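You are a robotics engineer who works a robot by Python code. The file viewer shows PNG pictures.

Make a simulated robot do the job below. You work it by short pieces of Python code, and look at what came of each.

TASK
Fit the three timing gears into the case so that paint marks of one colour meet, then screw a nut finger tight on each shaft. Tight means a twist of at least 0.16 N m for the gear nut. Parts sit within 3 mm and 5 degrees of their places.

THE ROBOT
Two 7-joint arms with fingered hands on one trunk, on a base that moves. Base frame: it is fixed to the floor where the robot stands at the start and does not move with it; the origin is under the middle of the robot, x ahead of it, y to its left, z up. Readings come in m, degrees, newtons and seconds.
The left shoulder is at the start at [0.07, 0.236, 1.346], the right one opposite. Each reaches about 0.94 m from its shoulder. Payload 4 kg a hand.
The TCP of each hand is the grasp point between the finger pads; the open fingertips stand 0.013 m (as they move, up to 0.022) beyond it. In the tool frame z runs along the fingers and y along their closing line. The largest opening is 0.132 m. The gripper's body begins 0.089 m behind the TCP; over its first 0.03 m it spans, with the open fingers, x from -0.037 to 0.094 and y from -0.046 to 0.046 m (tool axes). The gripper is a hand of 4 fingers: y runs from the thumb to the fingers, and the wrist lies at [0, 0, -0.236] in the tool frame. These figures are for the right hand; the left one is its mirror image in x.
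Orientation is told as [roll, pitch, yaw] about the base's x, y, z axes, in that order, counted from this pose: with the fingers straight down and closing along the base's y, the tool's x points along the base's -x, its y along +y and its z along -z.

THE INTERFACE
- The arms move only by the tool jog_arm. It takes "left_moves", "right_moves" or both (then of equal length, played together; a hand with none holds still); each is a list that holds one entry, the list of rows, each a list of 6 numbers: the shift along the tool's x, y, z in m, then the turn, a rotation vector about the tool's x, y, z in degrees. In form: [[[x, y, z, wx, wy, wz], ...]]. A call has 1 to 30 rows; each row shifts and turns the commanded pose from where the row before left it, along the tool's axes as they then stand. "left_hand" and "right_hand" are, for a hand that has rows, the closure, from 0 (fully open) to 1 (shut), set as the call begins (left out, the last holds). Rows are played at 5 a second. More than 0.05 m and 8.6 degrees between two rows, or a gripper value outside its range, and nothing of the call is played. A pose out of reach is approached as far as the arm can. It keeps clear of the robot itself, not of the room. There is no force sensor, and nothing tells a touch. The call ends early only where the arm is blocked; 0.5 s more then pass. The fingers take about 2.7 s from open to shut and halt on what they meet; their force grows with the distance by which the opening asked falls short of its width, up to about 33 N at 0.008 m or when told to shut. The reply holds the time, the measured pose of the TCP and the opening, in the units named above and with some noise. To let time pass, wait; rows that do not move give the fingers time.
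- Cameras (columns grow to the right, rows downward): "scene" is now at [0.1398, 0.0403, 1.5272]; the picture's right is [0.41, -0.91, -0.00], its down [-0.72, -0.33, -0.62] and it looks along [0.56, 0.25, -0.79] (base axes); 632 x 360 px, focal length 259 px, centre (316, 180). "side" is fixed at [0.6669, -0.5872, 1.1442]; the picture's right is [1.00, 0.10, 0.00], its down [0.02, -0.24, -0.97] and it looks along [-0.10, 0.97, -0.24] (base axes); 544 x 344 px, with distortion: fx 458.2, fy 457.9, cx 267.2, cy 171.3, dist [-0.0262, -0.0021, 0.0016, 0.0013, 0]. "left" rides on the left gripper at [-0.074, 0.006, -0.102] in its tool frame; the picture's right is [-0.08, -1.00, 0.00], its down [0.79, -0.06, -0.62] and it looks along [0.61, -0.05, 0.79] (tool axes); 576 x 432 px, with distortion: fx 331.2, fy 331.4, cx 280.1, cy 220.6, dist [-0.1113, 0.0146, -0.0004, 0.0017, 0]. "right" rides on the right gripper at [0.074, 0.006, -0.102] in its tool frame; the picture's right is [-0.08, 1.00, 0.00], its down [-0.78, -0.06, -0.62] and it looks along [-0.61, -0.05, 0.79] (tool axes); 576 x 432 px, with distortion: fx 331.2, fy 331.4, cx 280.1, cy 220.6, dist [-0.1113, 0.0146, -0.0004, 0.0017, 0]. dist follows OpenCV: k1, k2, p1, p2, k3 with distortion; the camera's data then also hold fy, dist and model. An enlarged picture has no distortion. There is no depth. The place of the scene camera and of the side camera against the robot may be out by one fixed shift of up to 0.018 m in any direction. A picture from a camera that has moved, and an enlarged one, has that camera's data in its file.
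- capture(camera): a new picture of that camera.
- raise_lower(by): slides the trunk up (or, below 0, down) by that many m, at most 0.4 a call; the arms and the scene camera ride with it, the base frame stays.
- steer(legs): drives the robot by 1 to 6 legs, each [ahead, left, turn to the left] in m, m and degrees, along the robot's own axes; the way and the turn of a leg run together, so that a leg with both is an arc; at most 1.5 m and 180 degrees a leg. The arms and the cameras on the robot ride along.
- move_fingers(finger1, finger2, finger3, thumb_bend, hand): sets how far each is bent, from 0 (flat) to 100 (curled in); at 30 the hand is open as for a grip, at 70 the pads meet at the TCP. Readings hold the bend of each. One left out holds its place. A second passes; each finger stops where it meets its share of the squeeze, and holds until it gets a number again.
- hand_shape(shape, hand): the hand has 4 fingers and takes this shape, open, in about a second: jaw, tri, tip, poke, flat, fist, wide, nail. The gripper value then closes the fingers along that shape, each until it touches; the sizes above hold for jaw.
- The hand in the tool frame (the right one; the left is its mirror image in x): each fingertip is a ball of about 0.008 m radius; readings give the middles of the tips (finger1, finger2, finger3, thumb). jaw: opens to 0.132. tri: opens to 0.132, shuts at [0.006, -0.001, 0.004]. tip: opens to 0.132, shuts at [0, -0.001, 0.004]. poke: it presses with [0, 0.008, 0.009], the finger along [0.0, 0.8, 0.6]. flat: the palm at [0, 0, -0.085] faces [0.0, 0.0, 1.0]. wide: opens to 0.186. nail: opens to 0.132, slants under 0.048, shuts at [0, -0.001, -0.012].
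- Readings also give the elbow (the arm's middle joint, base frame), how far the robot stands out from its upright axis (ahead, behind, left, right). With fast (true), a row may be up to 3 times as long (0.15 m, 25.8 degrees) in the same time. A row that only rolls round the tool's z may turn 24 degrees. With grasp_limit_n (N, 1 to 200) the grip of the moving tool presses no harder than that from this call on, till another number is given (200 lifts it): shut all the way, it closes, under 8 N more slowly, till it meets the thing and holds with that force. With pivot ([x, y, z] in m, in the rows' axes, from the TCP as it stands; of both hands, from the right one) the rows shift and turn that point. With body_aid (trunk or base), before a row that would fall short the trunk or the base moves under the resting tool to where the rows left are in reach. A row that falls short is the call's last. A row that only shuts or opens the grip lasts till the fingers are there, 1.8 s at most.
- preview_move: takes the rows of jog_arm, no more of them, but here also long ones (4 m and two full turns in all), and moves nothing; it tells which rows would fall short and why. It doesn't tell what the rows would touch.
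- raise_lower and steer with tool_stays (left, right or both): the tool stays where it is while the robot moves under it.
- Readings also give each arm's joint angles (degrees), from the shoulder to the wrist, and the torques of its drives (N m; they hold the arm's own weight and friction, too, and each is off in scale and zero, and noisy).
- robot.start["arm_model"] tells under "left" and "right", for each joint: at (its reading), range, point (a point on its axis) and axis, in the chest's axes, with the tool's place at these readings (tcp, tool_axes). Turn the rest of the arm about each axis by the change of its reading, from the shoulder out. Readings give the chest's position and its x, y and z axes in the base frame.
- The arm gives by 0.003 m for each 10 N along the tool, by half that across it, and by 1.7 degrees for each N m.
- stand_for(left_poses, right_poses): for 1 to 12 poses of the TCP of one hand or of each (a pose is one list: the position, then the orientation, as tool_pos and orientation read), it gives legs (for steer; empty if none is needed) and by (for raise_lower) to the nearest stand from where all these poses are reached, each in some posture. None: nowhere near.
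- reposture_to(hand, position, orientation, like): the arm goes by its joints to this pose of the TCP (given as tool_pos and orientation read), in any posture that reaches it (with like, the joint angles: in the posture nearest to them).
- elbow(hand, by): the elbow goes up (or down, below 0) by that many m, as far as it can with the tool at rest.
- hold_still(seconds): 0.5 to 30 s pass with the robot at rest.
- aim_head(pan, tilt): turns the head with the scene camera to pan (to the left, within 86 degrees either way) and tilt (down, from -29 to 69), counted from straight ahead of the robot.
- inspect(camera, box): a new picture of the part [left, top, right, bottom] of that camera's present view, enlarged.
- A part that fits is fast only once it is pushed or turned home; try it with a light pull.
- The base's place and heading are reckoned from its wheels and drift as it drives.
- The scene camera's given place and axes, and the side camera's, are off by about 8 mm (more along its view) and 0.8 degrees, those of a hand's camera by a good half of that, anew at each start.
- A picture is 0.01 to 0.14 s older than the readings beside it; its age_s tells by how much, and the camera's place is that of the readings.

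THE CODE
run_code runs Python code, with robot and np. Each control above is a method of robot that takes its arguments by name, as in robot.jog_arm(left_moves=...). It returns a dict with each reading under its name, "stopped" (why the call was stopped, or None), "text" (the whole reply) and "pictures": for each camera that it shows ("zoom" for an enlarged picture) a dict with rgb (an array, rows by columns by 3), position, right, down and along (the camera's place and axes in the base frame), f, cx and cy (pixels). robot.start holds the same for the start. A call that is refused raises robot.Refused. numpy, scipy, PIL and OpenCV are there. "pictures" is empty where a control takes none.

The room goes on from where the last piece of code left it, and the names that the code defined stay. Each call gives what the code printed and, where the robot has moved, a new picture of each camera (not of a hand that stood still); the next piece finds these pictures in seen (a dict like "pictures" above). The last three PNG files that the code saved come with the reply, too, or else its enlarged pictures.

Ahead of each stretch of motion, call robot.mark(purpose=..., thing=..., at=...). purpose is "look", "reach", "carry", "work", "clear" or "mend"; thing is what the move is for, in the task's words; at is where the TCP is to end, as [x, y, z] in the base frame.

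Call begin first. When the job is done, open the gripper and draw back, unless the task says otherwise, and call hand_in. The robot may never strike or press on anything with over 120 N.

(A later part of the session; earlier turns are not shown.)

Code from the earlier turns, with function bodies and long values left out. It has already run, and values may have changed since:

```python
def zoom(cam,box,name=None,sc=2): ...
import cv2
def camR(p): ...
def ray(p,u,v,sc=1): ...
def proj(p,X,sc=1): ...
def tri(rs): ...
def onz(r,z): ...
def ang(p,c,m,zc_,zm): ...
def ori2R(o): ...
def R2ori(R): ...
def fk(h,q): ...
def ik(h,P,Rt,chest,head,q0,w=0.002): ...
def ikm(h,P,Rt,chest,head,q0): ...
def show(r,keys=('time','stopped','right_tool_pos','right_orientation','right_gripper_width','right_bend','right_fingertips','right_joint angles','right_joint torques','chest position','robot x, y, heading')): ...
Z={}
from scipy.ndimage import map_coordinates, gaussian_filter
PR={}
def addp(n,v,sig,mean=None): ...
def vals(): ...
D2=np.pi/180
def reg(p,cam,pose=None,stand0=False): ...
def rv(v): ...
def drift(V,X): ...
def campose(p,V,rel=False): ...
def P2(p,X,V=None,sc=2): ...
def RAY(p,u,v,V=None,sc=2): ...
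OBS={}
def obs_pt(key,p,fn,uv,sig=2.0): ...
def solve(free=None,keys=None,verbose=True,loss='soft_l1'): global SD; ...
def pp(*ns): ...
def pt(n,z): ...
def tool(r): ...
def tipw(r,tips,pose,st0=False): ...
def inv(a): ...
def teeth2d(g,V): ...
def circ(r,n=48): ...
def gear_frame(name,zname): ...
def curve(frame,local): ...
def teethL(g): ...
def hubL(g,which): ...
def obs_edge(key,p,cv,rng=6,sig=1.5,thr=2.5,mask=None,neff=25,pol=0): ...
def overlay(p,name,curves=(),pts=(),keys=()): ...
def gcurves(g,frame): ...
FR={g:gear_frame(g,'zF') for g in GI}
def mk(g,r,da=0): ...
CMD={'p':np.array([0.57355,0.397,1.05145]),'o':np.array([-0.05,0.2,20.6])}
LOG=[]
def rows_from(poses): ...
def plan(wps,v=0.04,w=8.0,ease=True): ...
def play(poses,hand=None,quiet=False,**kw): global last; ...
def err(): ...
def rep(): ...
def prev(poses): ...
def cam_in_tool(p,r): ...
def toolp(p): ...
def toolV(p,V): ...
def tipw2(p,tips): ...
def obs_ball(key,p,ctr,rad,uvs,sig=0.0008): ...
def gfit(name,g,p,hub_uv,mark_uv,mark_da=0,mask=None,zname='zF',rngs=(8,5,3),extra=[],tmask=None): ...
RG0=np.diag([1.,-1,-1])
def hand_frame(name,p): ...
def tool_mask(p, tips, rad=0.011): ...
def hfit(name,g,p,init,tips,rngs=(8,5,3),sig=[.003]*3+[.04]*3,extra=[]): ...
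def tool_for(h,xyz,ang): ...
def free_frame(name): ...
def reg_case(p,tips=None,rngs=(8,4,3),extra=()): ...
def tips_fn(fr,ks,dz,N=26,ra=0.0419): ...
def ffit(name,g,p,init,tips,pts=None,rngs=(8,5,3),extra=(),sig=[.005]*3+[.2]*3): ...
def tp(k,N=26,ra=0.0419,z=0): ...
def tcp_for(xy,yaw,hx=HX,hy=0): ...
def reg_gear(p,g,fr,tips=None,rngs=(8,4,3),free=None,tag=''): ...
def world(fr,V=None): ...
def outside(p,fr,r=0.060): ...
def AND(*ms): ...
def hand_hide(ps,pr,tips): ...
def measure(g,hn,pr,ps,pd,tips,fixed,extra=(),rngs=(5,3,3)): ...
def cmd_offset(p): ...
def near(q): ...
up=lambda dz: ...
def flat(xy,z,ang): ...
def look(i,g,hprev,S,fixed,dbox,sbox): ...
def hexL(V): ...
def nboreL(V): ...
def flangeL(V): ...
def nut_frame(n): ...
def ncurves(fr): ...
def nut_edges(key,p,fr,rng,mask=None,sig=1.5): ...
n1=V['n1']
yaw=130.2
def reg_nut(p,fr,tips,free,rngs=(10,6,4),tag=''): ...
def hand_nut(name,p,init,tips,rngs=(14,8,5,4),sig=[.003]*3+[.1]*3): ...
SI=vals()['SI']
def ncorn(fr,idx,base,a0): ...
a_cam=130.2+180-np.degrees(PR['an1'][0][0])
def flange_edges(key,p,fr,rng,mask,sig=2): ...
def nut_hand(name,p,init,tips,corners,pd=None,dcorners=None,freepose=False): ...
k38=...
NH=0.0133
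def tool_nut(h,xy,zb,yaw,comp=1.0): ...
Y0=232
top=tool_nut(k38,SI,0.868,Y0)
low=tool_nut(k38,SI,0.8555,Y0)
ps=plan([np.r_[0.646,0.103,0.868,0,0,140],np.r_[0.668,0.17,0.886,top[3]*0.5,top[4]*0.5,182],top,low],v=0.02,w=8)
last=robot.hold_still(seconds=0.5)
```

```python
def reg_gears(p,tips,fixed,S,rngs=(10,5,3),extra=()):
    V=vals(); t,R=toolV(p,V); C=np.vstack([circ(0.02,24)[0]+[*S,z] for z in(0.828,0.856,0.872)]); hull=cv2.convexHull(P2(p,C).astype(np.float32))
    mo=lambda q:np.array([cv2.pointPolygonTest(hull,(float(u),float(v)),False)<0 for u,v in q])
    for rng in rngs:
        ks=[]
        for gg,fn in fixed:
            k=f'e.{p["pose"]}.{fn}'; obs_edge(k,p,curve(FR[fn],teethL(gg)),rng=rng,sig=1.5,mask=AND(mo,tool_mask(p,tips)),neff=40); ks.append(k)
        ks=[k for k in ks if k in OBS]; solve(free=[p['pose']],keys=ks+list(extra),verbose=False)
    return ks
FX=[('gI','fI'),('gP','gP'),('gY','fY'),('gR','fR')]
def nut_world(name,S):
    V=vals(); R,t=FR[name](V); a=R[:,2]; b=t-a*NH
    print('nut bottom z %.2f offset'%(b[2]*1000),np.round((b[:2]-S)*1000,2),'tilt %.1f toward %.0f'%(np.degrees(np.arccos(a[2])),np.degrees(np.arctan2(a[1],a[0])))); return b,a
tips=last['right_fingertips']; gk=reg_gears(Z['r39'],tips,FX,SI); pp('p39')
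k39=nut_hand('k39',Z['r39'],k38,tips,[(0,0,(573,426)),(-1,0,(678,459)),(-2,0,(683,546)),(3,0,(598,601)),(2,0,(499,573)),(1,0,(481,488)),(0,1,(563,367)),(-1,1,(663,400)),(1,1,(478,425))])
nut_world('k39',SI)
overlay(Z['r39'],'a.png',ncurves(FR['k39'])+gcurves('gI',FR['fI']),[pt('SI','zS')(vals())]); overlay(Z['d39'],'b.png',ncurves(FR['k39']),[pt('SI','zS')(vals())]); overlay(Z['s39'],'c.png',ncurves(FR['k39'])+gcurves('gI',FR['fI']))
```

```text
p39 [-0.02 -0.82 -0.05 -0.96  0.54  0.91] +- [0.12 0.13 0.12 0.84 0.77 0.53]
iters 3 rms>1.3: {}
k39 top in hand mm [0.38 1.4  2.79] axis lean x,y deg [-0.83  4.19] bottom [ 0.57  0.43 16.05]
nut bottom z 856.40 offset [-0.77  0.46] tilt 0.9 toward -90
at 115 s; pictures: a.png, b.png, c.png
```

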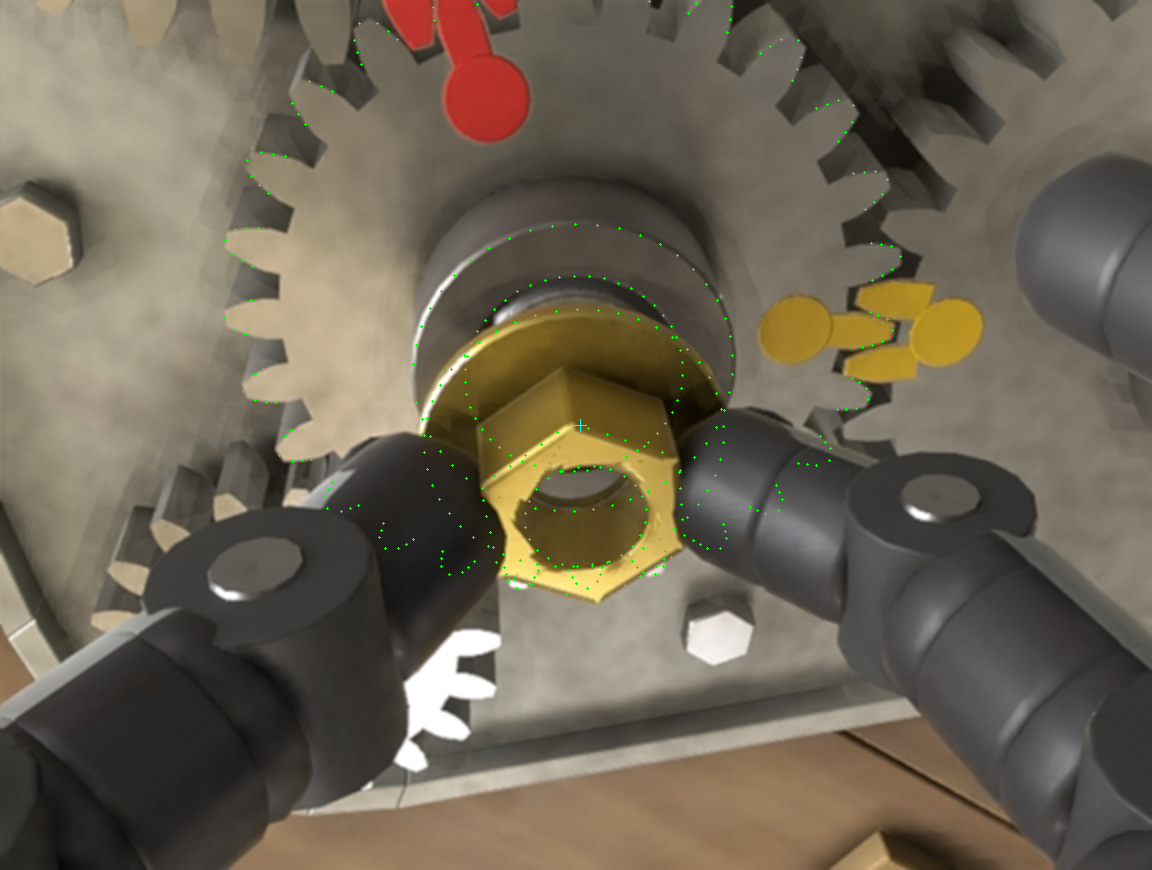

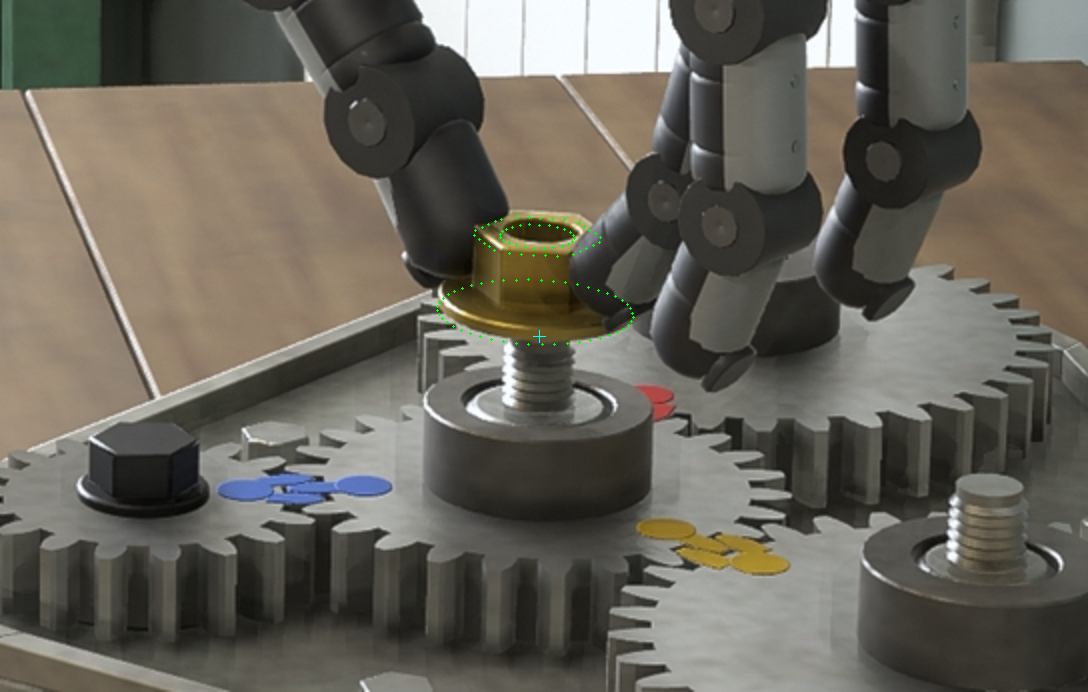

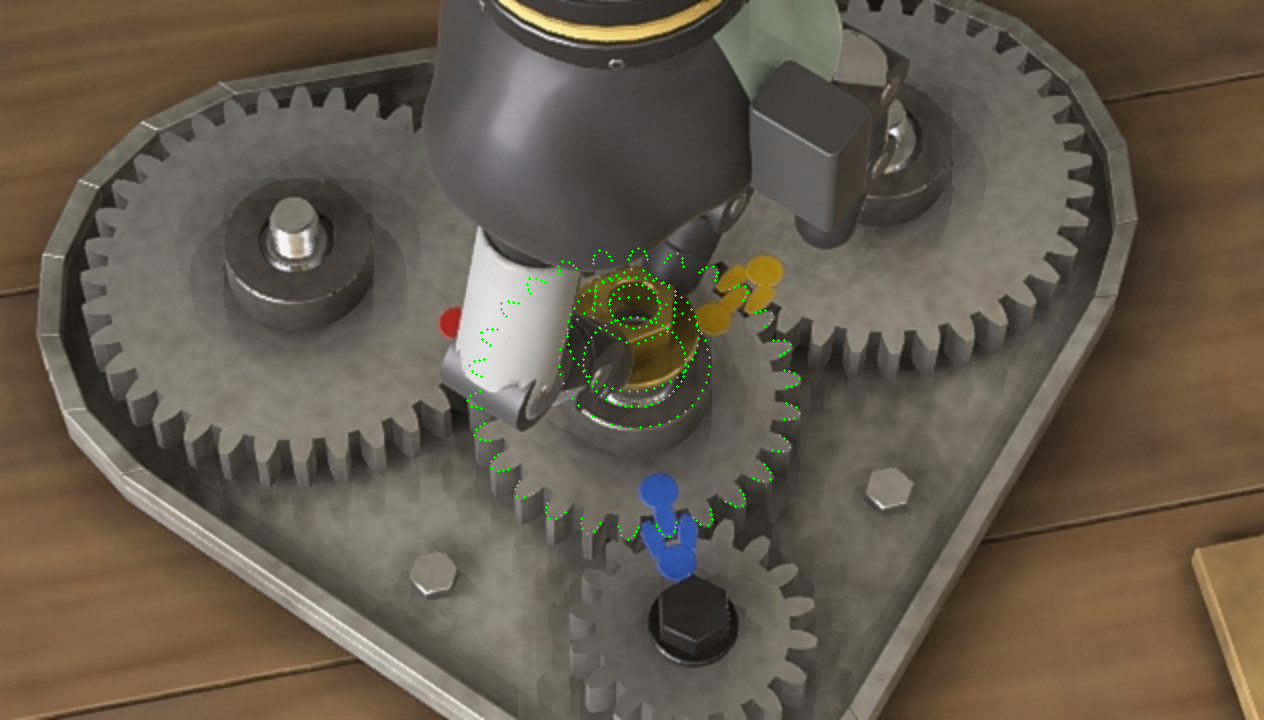

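```python
q=np.r_[CMD['p'],CMD['o']]; q2=q+np.r_[0.0003,-0.0007,-0.008,0,0,0]
r=play([q+(q2-q)*np.r_[min(1,u*3),min(1,u*3),u,0,0,0] for u in (0.2,0.4,0.6,0.8,1,1)])
def views(i,dbox=[285,185,376,245]):
    Z[f'r{i}']=reg(zoom('right',[150,70,410,290],'a.png'),'right',f'p{i}')
    Z[f'd{i}']=reg(zoom('side',dbox,'b.png'),'side')
views(40)
```

```text
t 116.3 pos [0.7017, 0.2609, 0.8648] [3.6, -0.2, -127.9] err mm [-0.   1.1  2.4] [-0.16  0.01  0.11] w 0.0537
  tips [[0.0227, 0.0495, 0.0045], [-0.0002, 0.0175, 0.0062], [-0.0237, 0.0489, 0.0052], [-0.0001, -0.0162, 0.003]] bend [45.0, 64.0, 45.0, 66.0]
  q [91.5, 30.4, -124.5, 102.3, -59.0, -8.3, -141.5] tau [20.49, 1.64, 8.27, 0.33, -0.02, -0.27, -0.14] chest z 1.3453
at 116 s; pictures: scene, right, side, a.png, b.png
```

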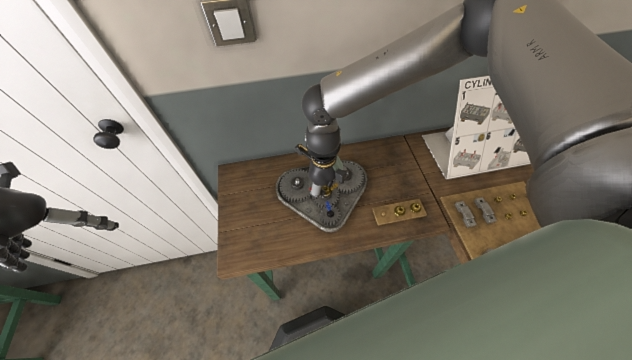

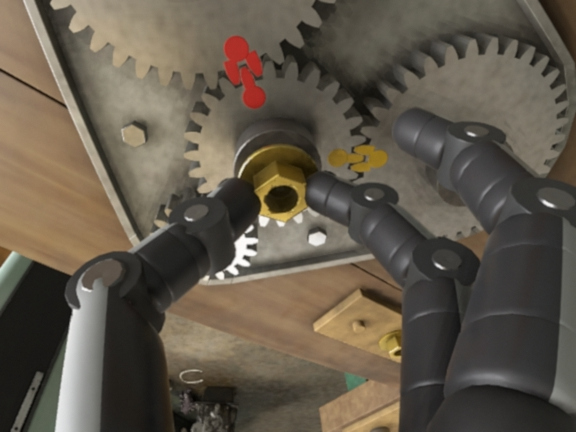

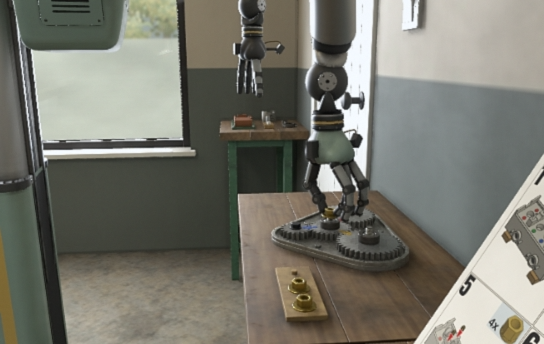

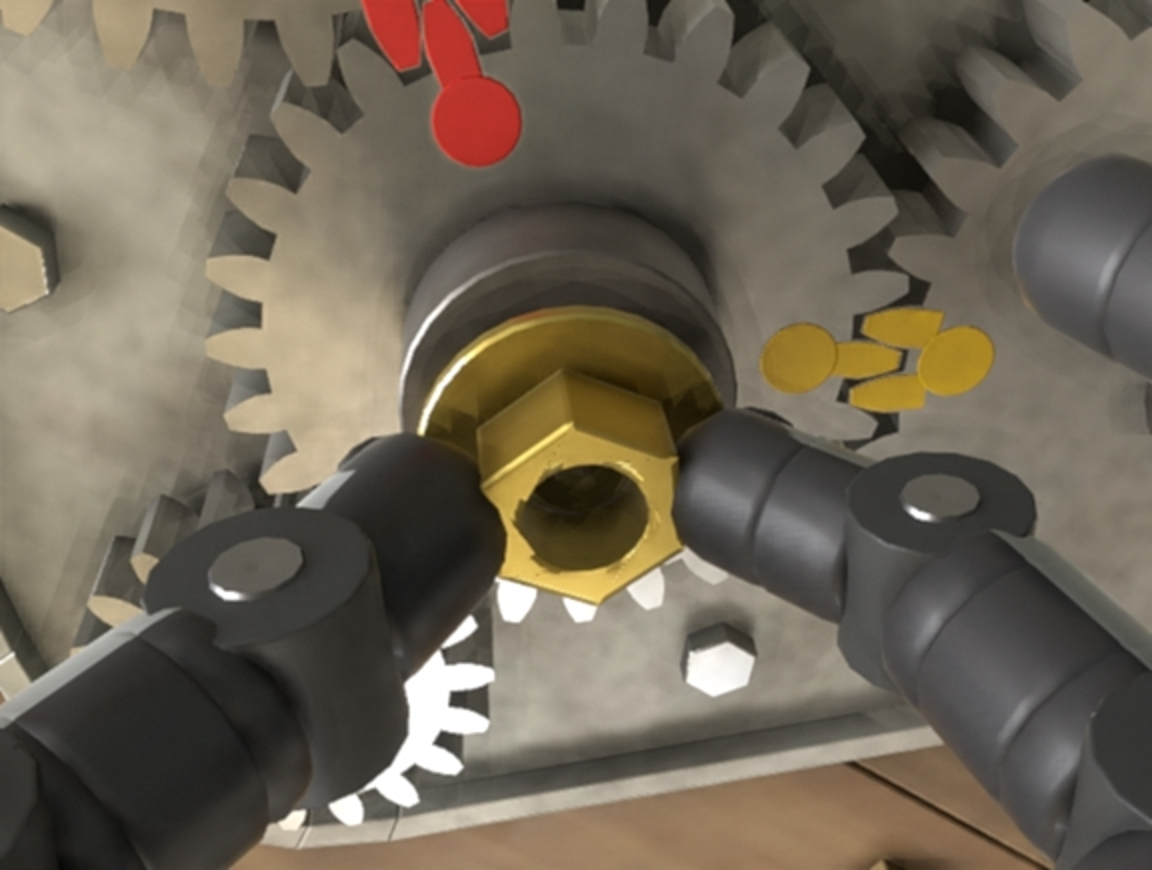

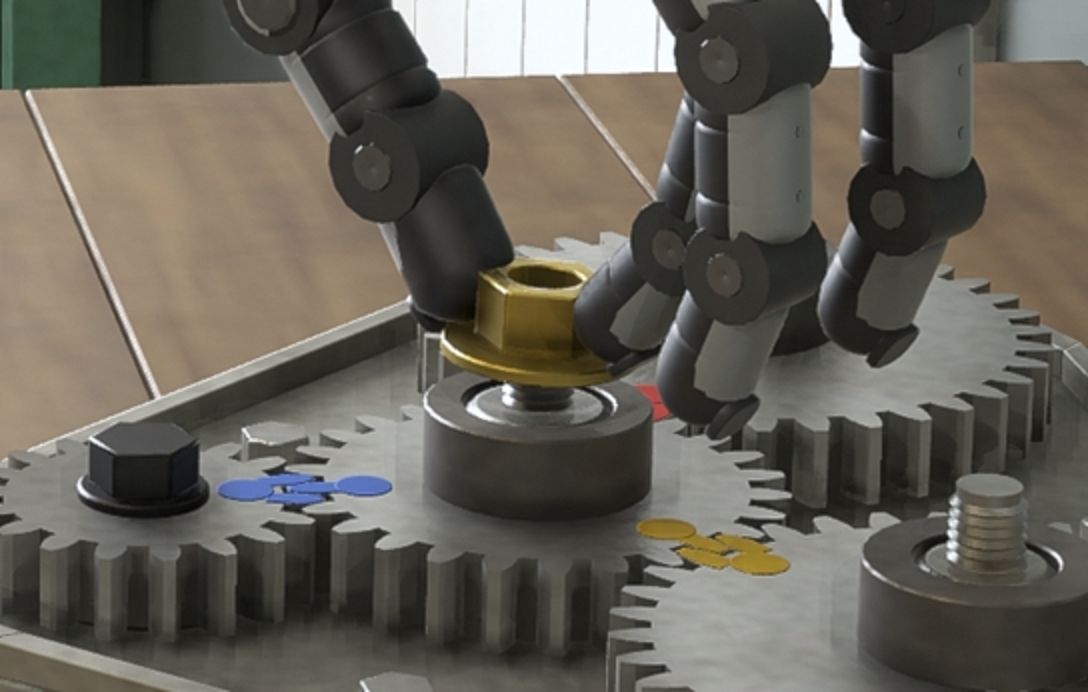

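```python
robot.mark(purpose='work',thing='first gear nut',at=[float(SI[0]),float(SI[1]),0.856])
kk=k38.copy(); kk[:3]=[0.0008,0.0014,0.002]
base=tool_nut(kk,SI,0.8493,Y0,1); offN=np.r_[CMD['p']-base[:3],0,0,0]; print(offN)
n=16; ps=[]
for i in range(1,n+1):
    ang=i*8.0; ps.append(tool_nut(kk,SI,0.8493-0.002*min(1,i/4)-0.00175*ang/360,Y0-ang,min(1,max(0,(n-i)/10)))+offN)
r=play(ps)
views(41)
```

```text
[ 0.0002 -0.0008 -0.0021  0.      0.      0.    ]
t 119.9 pos [0.7053, 0.2599, 0.8615] [0.2, 0.1, 103.8] err mm [ 1.6 -0.6  1.6] [ 0.2  0.1 -0.2] w 0.0543
  tips [[0.0227, 0.0495, 0.0045], [-0.0002, 0.0175, 0.0062], [-0.0237, 0.0489, 0.0052], [-0.0001, -0.0162, 0.003]] bend [45.0, 64.0, 45.0, 65.0]
  q [79.2, 37.1, -105.7, 98.9, -69.3, -11.9, -22.4] tau [17.56, 2.41, 8.3, 2.03, 0.17, 0.25, -0.09] chest z 1.3444
at 120 s; pictures: scene, right, side, a.png, b.png
```

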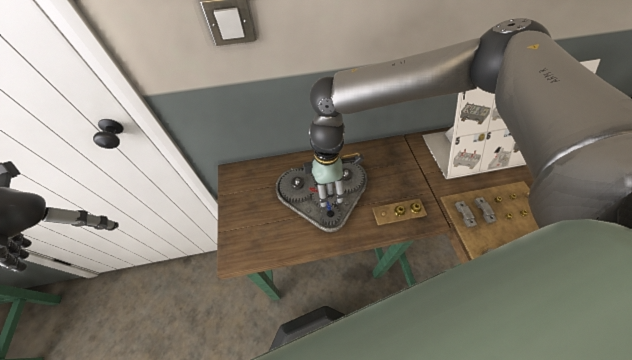

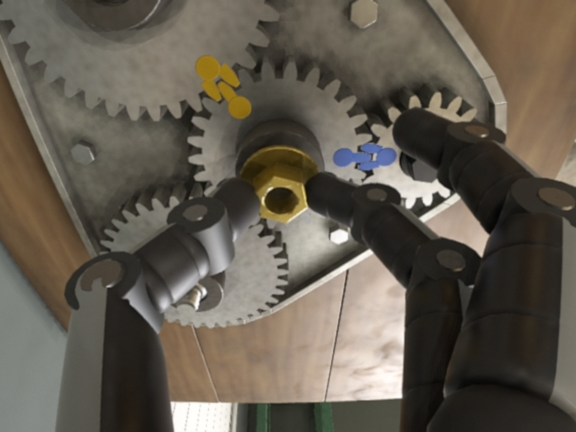

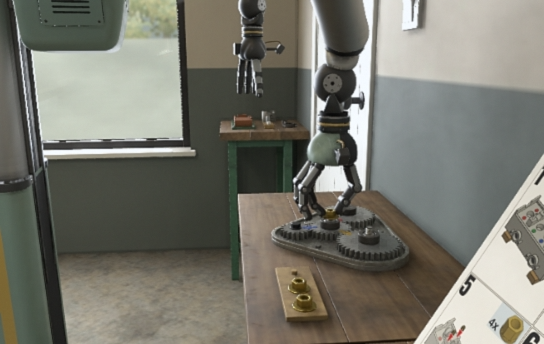

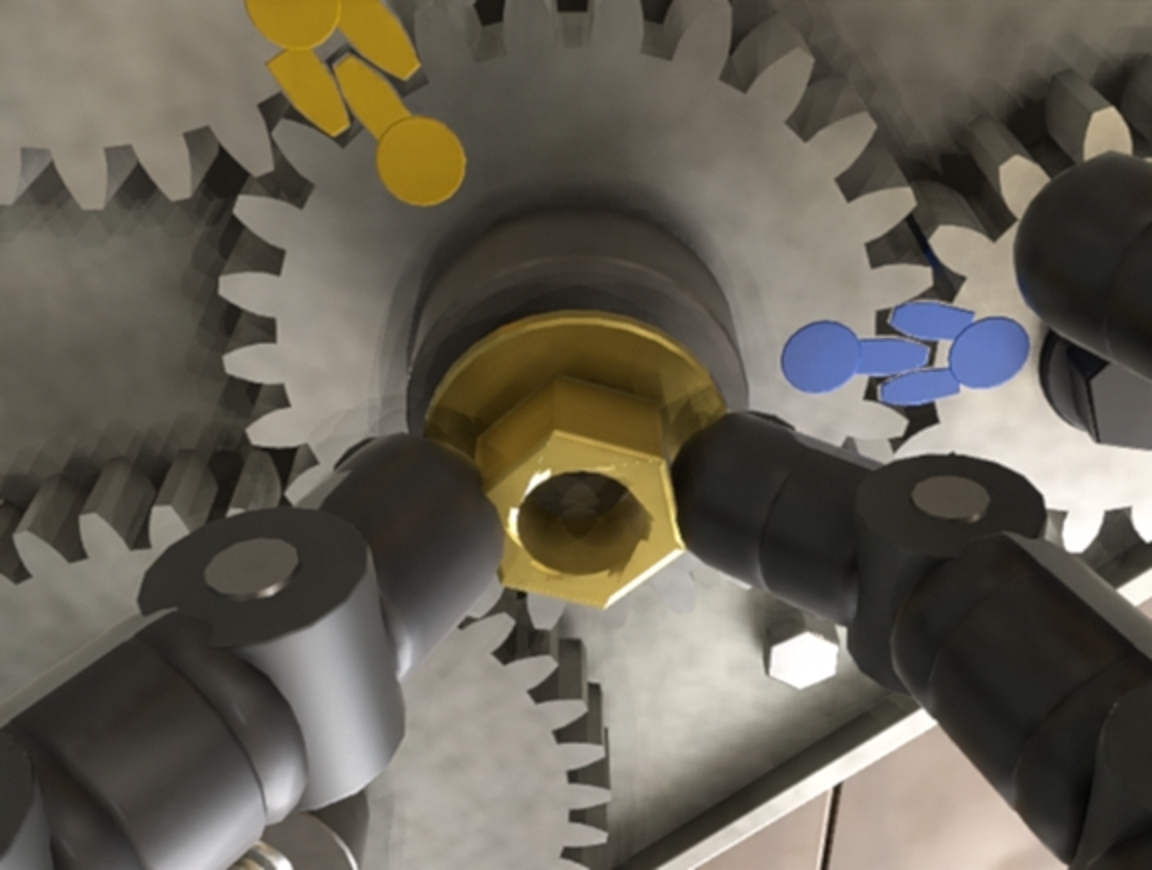

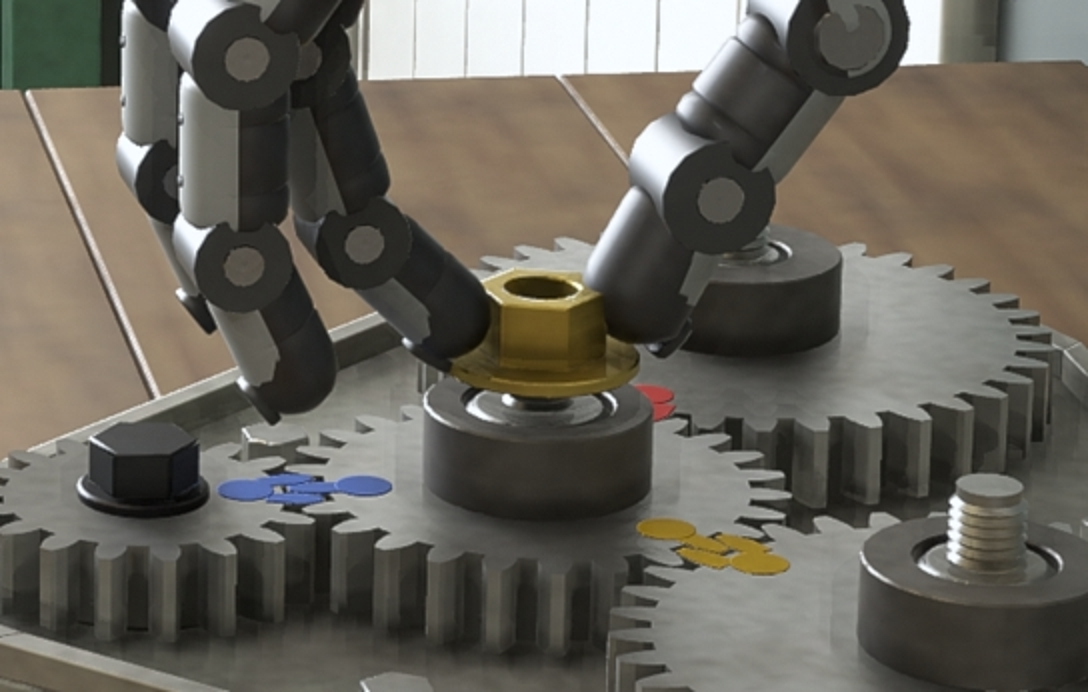

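```python
def nut_z(pd,S,z0,half=0.004):
    # height of the flange's lower front edge on the shaft axis, from the side picture
    V=vals(); cam=campose(pd,V)[1]; az=np.arctan2(cam[1]-S[1],cam[0]-S[0]); A=az+np.radians(np.linspace(-28,28,15))
    rgb=pd['rgb'].astype(float); Y=gaussian_filter((rgb[...,0]-rgb[...,2])/(rgb[...,0]+rgb[...,2]+10),0.6)
    zs=np.arange(z0-half,z0+half,0.00005); prof=[]
    for z in zs:
        uv=(P2(pd,np.c_[S[0]+0.016*np.cos(A),S[1]+0.016*np.sin(A),np.full(len(A),z)],V)+0.5)/2-0.5
        prof.append(np.median(map_coordinates(Y,[uv[:,1],uv[:,0]],order=1)))
    prof=np.array(prof); lo=np.percentile(prof,5); hi=np.percentile(prof,90); j=np.where(prof>(lo+hi)/2)[0][0]
    return zs[j]
print([round(nut_z(Z[f'd{i}'],SI,z)*1000,2) for i,z in((39,0.857),(40,0.849),(41,0.847))])
def roll(deg,step=22,**kw):
    global last
    n=int(np.ceil(abs(deg)/step)); w=np.ones(n)
    if n>=4: w=np.r_[0.5,np.ones(n-1),0.5]
    rows=[[0,0,0,0,0,float(deg*x/w.sum())] for x in w]   # + about tool z = clockwise from above
    last=robot.jog_arm(right_moves=[rows],**kw); R=ori2R(CMD['o'])@rv([0,0,deg*D2]); y=CMD['o'][2]-deg; o=R2ori(R); o[2]=y+(o[2]-y+180)%360-180; CMD['o']=o
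    if last['stopped']: print('STOPPED',last['stopped'])
    LOG.append((dict(CMD),{a:b for a,b in last.items() if a!='pictures'})); return last
roll(172); rep(); views(42); print(nut_z(Z['d42'],SI,0.846))
```

```text
[np.float64(857.3), np.float64(849.3), np.float64(847.55)]
t 122.1 pos [0.7024, 0.2594, 0.8603] [0.1, -0.4, -67.7] err mm [-1.3 -1.1  0.4] [ 0.1 -0.4  0.3] w 0.0548
  tips [[0.0227, 0.0495, 0.0045], [-0.0003, 0.017, 0.005], [-0.0237, 0.0489, 0.0052], [0.0006, -0.0174, 0.0028]] bend [45.0, 65.0, 45.0, 65.0]
  q [75.5, 37.8, -100.5, 98.7, -72.5, -14.6, 148.3] tau [19.74, 2.22, 9.89, 1.18, 0.46, -0.33, -0.15] chest z 1.344
0.8467999999999994
at 122 s; pictures: scene, right, side, a.png, b.png
```

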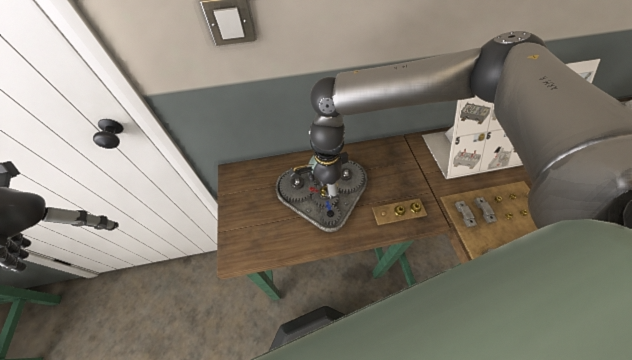

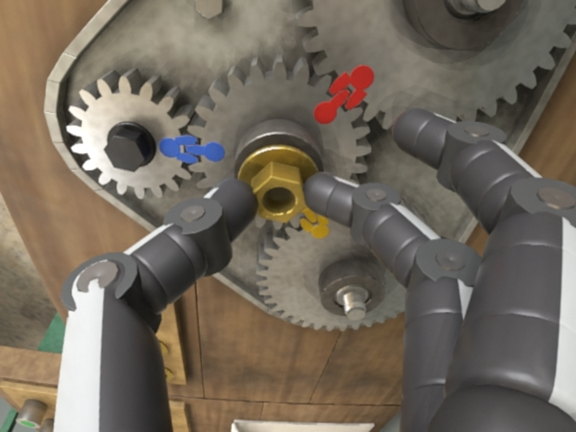

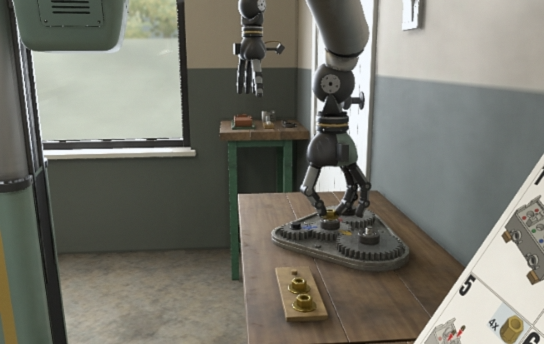

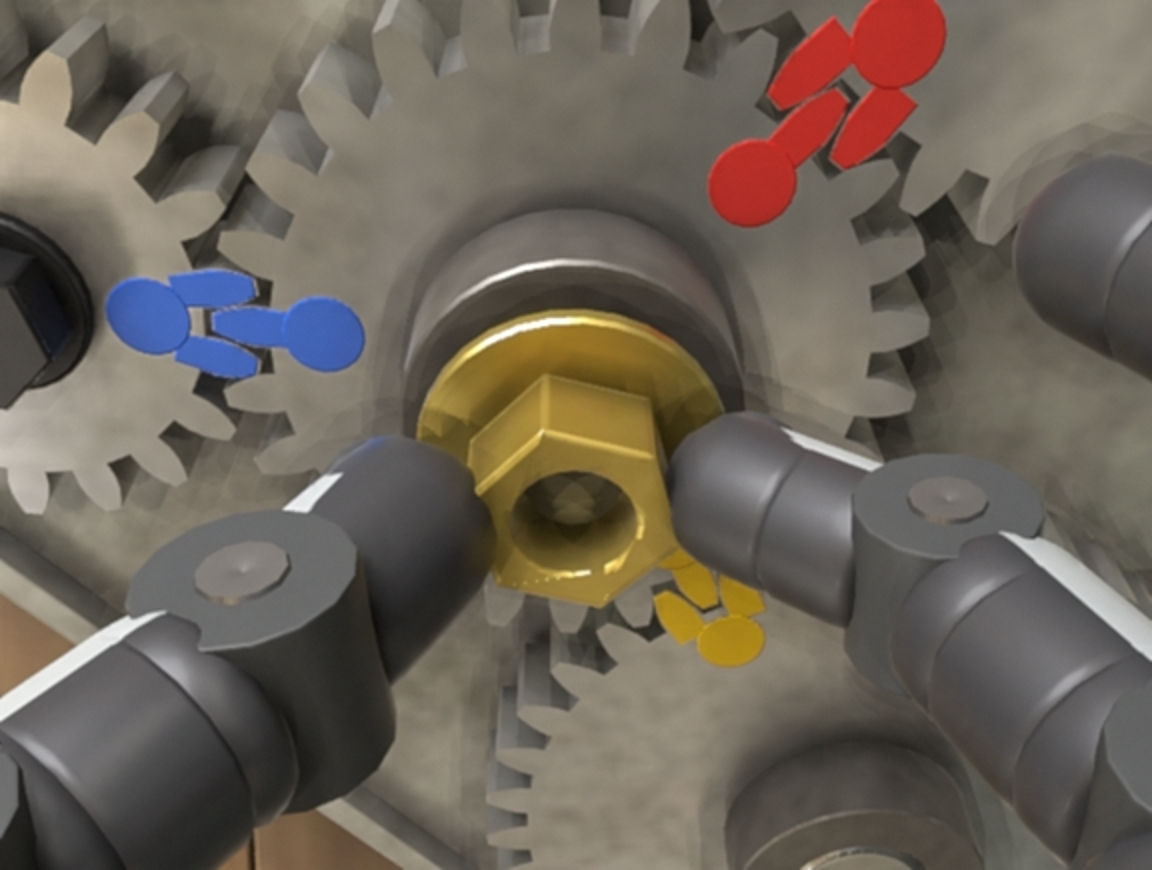

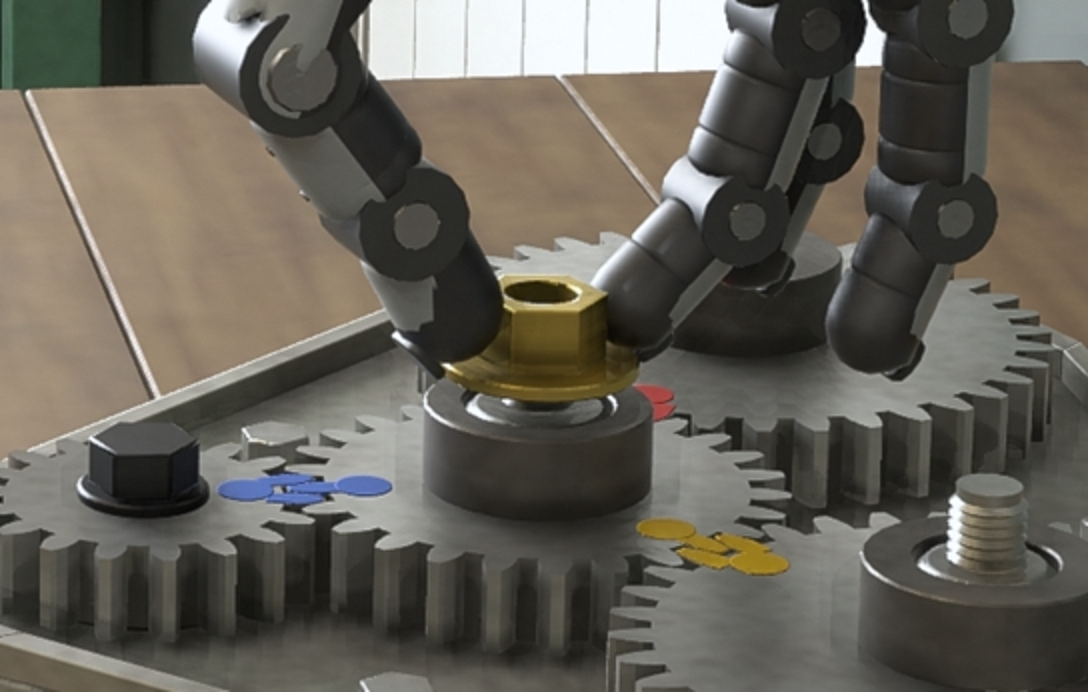

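```python
def roll2(deg,dz=0.0,step=23.5,**kw):
    # clockwise from above is +; dz>0 is down; the shift rides on the slow first and last rows
    global last
    s=np.sign(deg); rest=abs(deg)-16; n=int(np.ceil(rest/step))
    rows=[[0,0,dz/2,0,0,8*s]]+[[0,0,0,0,0,float(s*rest/n)]]*n+[[0,0,dz/2,0,0,8*s]]
    rows=[[float(x) for x in r] for r in rows]
    last=robot.jog_arm(right_moves=[rows],**kw)
    CMD['o']=np.array([0,0,CMD['o'][2]-deg]); CMD['p']=CMD['p']-np.array([0,0,dz])
    if last['stopped']: print('STOPPED',last['stopped'])
    LOG.append((dict(CMD),{a:b for a,b in last.items() if a!='pictures'})); return last
def fing(f2,th,**kw):
    global last
    last=robot.move_fingers(finger2=float(f2),thumb_bend=float(th),hand='right',**kw); return last
robot.mark(purpose='work',thing='first gear nut',at=[0.7035,0.2604,0.8585])
fing(60.5,60.5); rep()
roll2(-310); rep()
views(43)
print('nut z',nut_z(Z['d43'],SI,0.8468))
```

```text
t 123.0 pos [0.7044, 0.2606, 0.8624] [0.1, -0.1, -67.6] err mm [0.7 0.1 2.5] [ 0.1 -0.1  0.4] w 0.0639
  tips [[0.0227, 0.0495, 0.0045], [0.0006, 0.0251, 0.0051], [-0.0237, 0.0489, 0.0052], [0.0002, -0.0259, 0.0029]] bend [45.0, 60.0, 45.0, 59.0]
  q [75.6, 37.8, -100.4, 98.6, -72.5, -14.5, 148.0] tau [18.64, 2.99, 8.63, 1.76, -0.08, 0.17, -0.16] chest z 1.3441
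t 126.5 pos [0.7043, 0.2608, 0.8622] [0.2, -0.2, -117.4] err mm [0.6 0.3 2.3] [ 0.2 -0.2  0.6] w 0.0638
  tips [[0.0227, 0.0495, 0.0045], [0.0006, 0.0251, 0.0051], [-0.0237, 0.0489, 0.0052], [0.0002, -0.0259, 0.0029]] bend [45.0, 60.0, 45.0, 60.0]
  q [93.3, 31.0, -127.6, 101.3, -54.3, -4.0, -153.8] tau [19.84, 1.94, 7.46, 0.5, -0.02, 0.08, -0.15] chest z 1.3448
nut z 0.8467499999999996
at 126 s; pictures: scene, right, side, a.png, b.png
```

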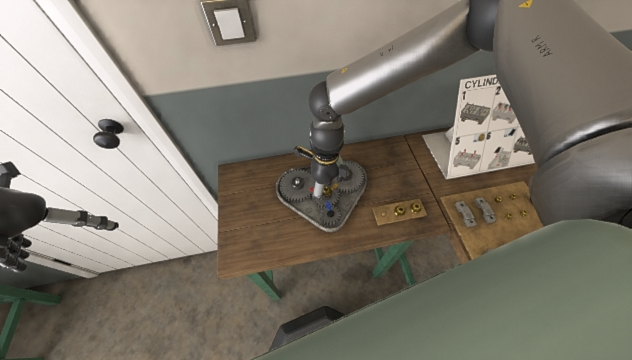

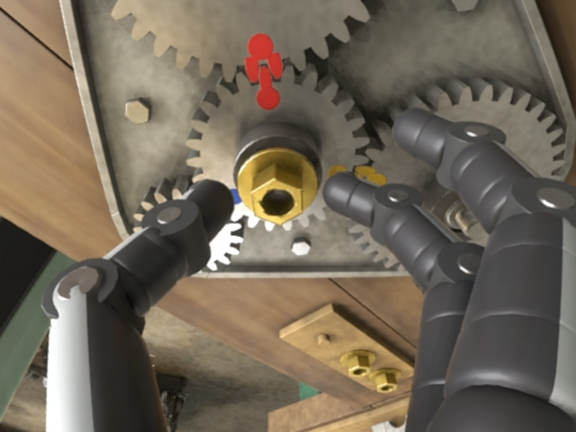

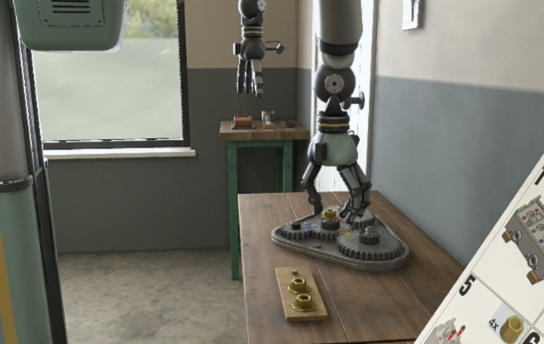

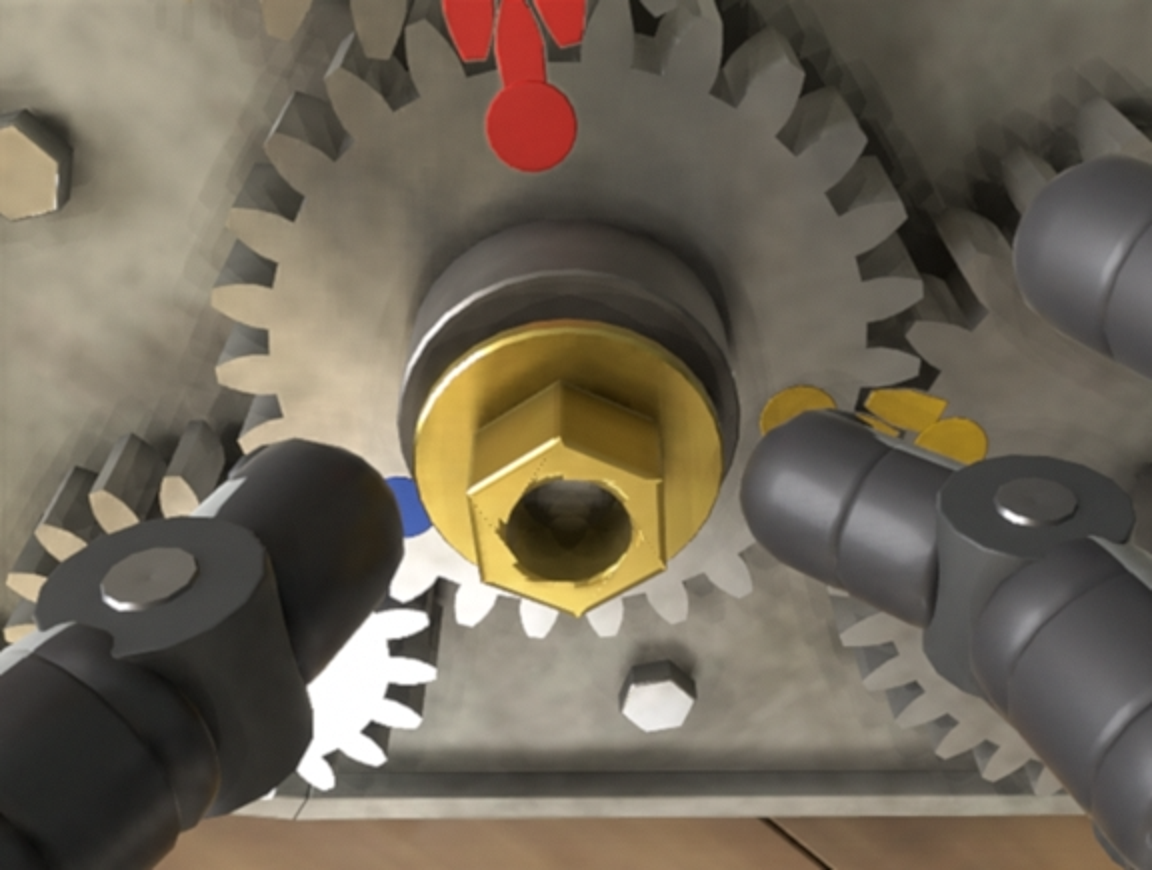

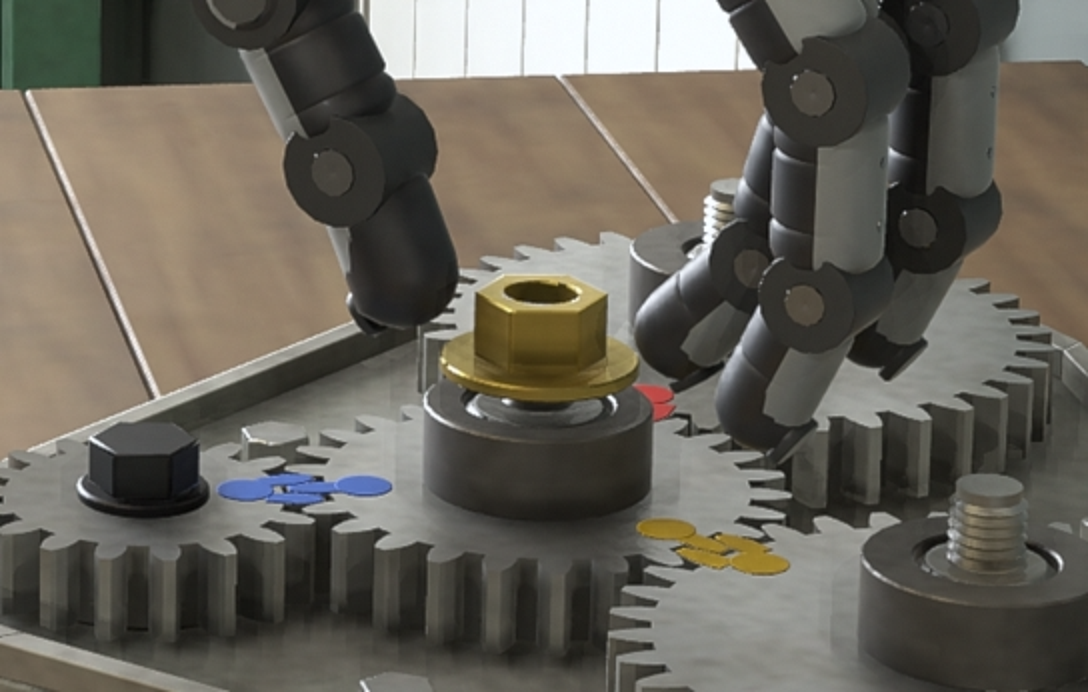

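```python
fing(66.8,66); rep()
roll2(310,dz=0.0022); rep()
views(44)
print('nut z',nut_z(Z['d44'],SI,0.8455))
```

```text
t 127.7 pos [0.7036, 0.2611, 0.8624] [0.2, -0.2, -117.7] err mm [-0.1  0.6  2.5] [ 0.2 -0.2  0.3] w 0.0544
  tips [[0.0227, 0.0495, 0.0045], [0.0001, 0.0169, 0.0076], [-0.0237, 0.0489, 0.0052], [0.0, -0.0154, 0.0037]] bend [45.0, 64.0, 45.0, 67.0]
  q [93.4, 31.0, -127.6, 101.4, -54.4, -4.0, -153.5] tau [19.94, 1.57, 7.02, -0.31, -0.38, -0.3, -0.09] chest z 1.3449
t 131.2 pos [0.7051, 0.2597, 0.86] [0.0, -0.1, -68.1] err mm [ 1.4 -0.8  2.3] [ 0.  -0.1 -0.1] w 0.055
  tips [[0.0227, 0.0495, 0.0045], [0.0004, 0.0171, 0.006], [-0.0237, 0.0489, 0.0052], [0.0005, -0.0171, 0.0048]] bend [45.0, 64.0, 45.0, 67.0]
  q [72.6, 38.0, -96.8, 97.5, -74.1, -16.0, 146.9] tau [18.35, 1.42, 8.87, 2.55, 0.94, 0.18, -0.08] chest z 1.3467
nut z 0.8454999999999996
at 131 s; pictures: scene, right, side, a.png, b.png
```

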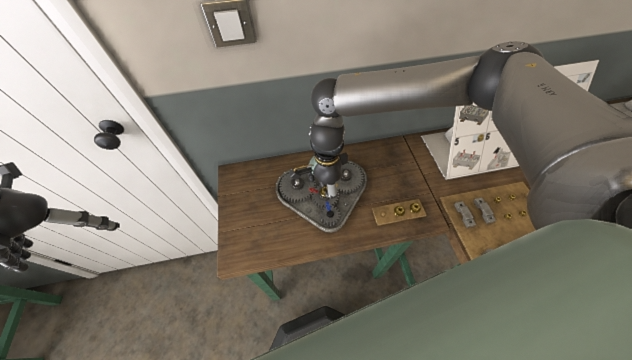

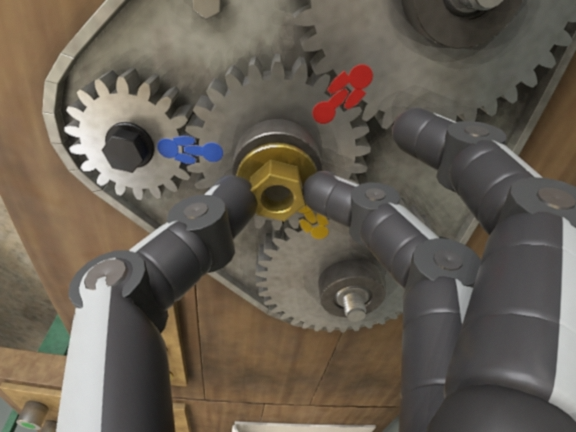

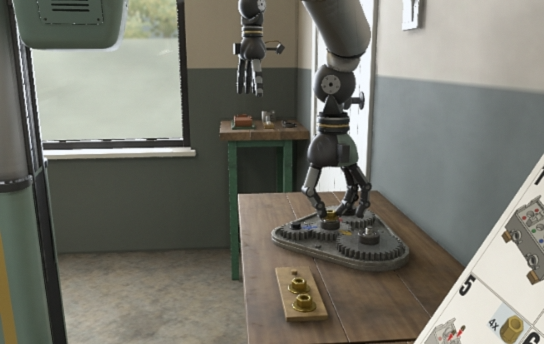

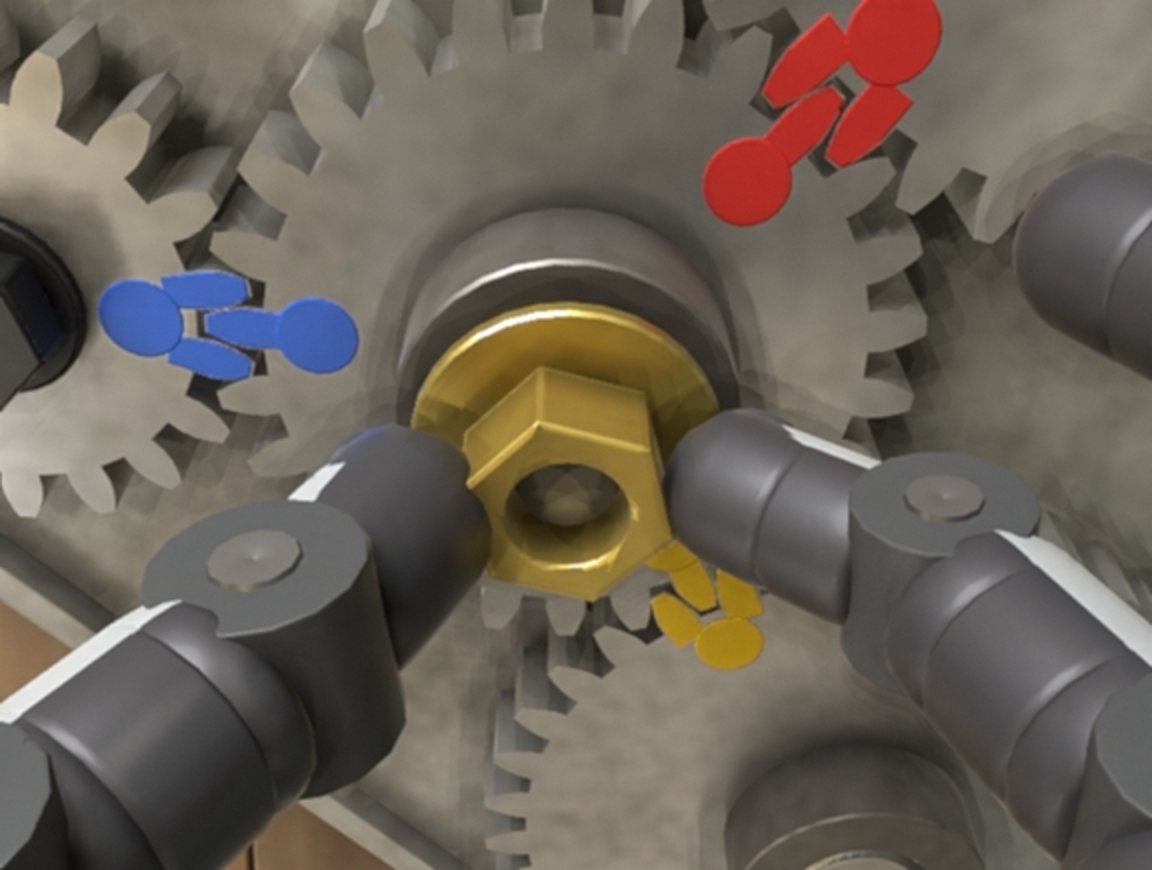

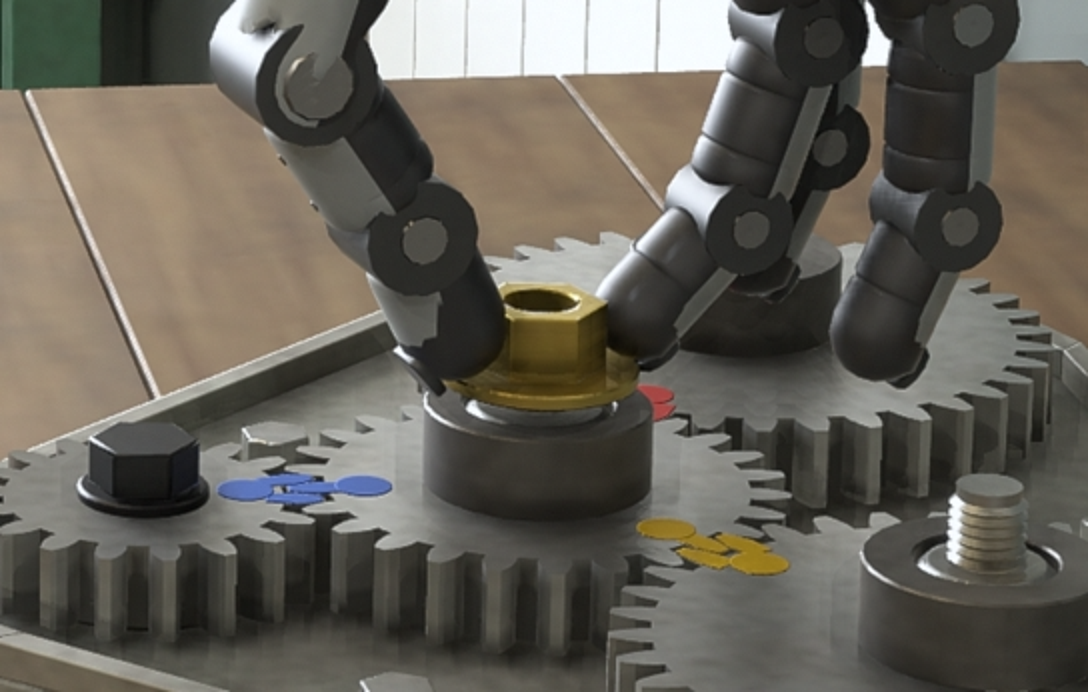

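```python
def stroke(back,fwd,dz,f2=66.8,th=66):
    fing(60.5,60.5); roll2(-back); fing(f2,th); roll2(fwd,dz=dz); rep()
stroke(310,310,0.00125); views(45); z=nut_z(Z['d45'],SI,0.8443); print('nut z',z)
if 0.8438<z<0.8447 and not last['stopped']:
    stroke(310,310,0.00125); views(46); z=nut_z(Z['d46'],SI,0.843); print('nut z',z)
```

```text
t 140.6 pos [0.7026, 0.2597, 0.8581] [0.1, -0.2, -68.0] err mm [-1.1 -0.8  1.7] [ 0.1 -0.2  0. ] w 0.0547
  tips [[0.0227, 0.0495, 0.0045], [0.0003, 0.0171, 0.005], [-0.0237, 0.0489, 0.0052], [0.0001, -0.0169, 0.0054]] bend [45.0, 64.0, 45.0, 67.0]
  q [71.1, 37.9, -95.1, 97.1, -75.1, -17.1, 146.4] tau [18.14, 2.35, 9.48, 2.19, 1.23, -0.14, -0.16] chest z 1.3483
nut z 0.8439999999999996
t 150.1 pos [0.7044, 0.2603, 0.8565] [0.3, -0.2, -67.8] err mm [ 0.7 -0.2  1.3] [ 0.3 -0.2  0.2] w 0.0561
  tips [[0.0227, 0.0495, 0.0045], [0.0005, 0.0161, 0.0051], [-0.0237, 0.0489, 0.0052], [-0.0002, -0.018, 0.0027]] bend [45.0, 65.0, 45.0, 64.0]
  q [71.7, 38.1, -96.0, 97.6, -74.3, -16.9, 146.4] tau [17.26, 2.72, 8.2, 2.96, 0.01, 0.39, -0.1] chest z 1.3457
nut z 0.8423999999999996
at 150 s; pictures: scene, right, side, a.png, b.png
```

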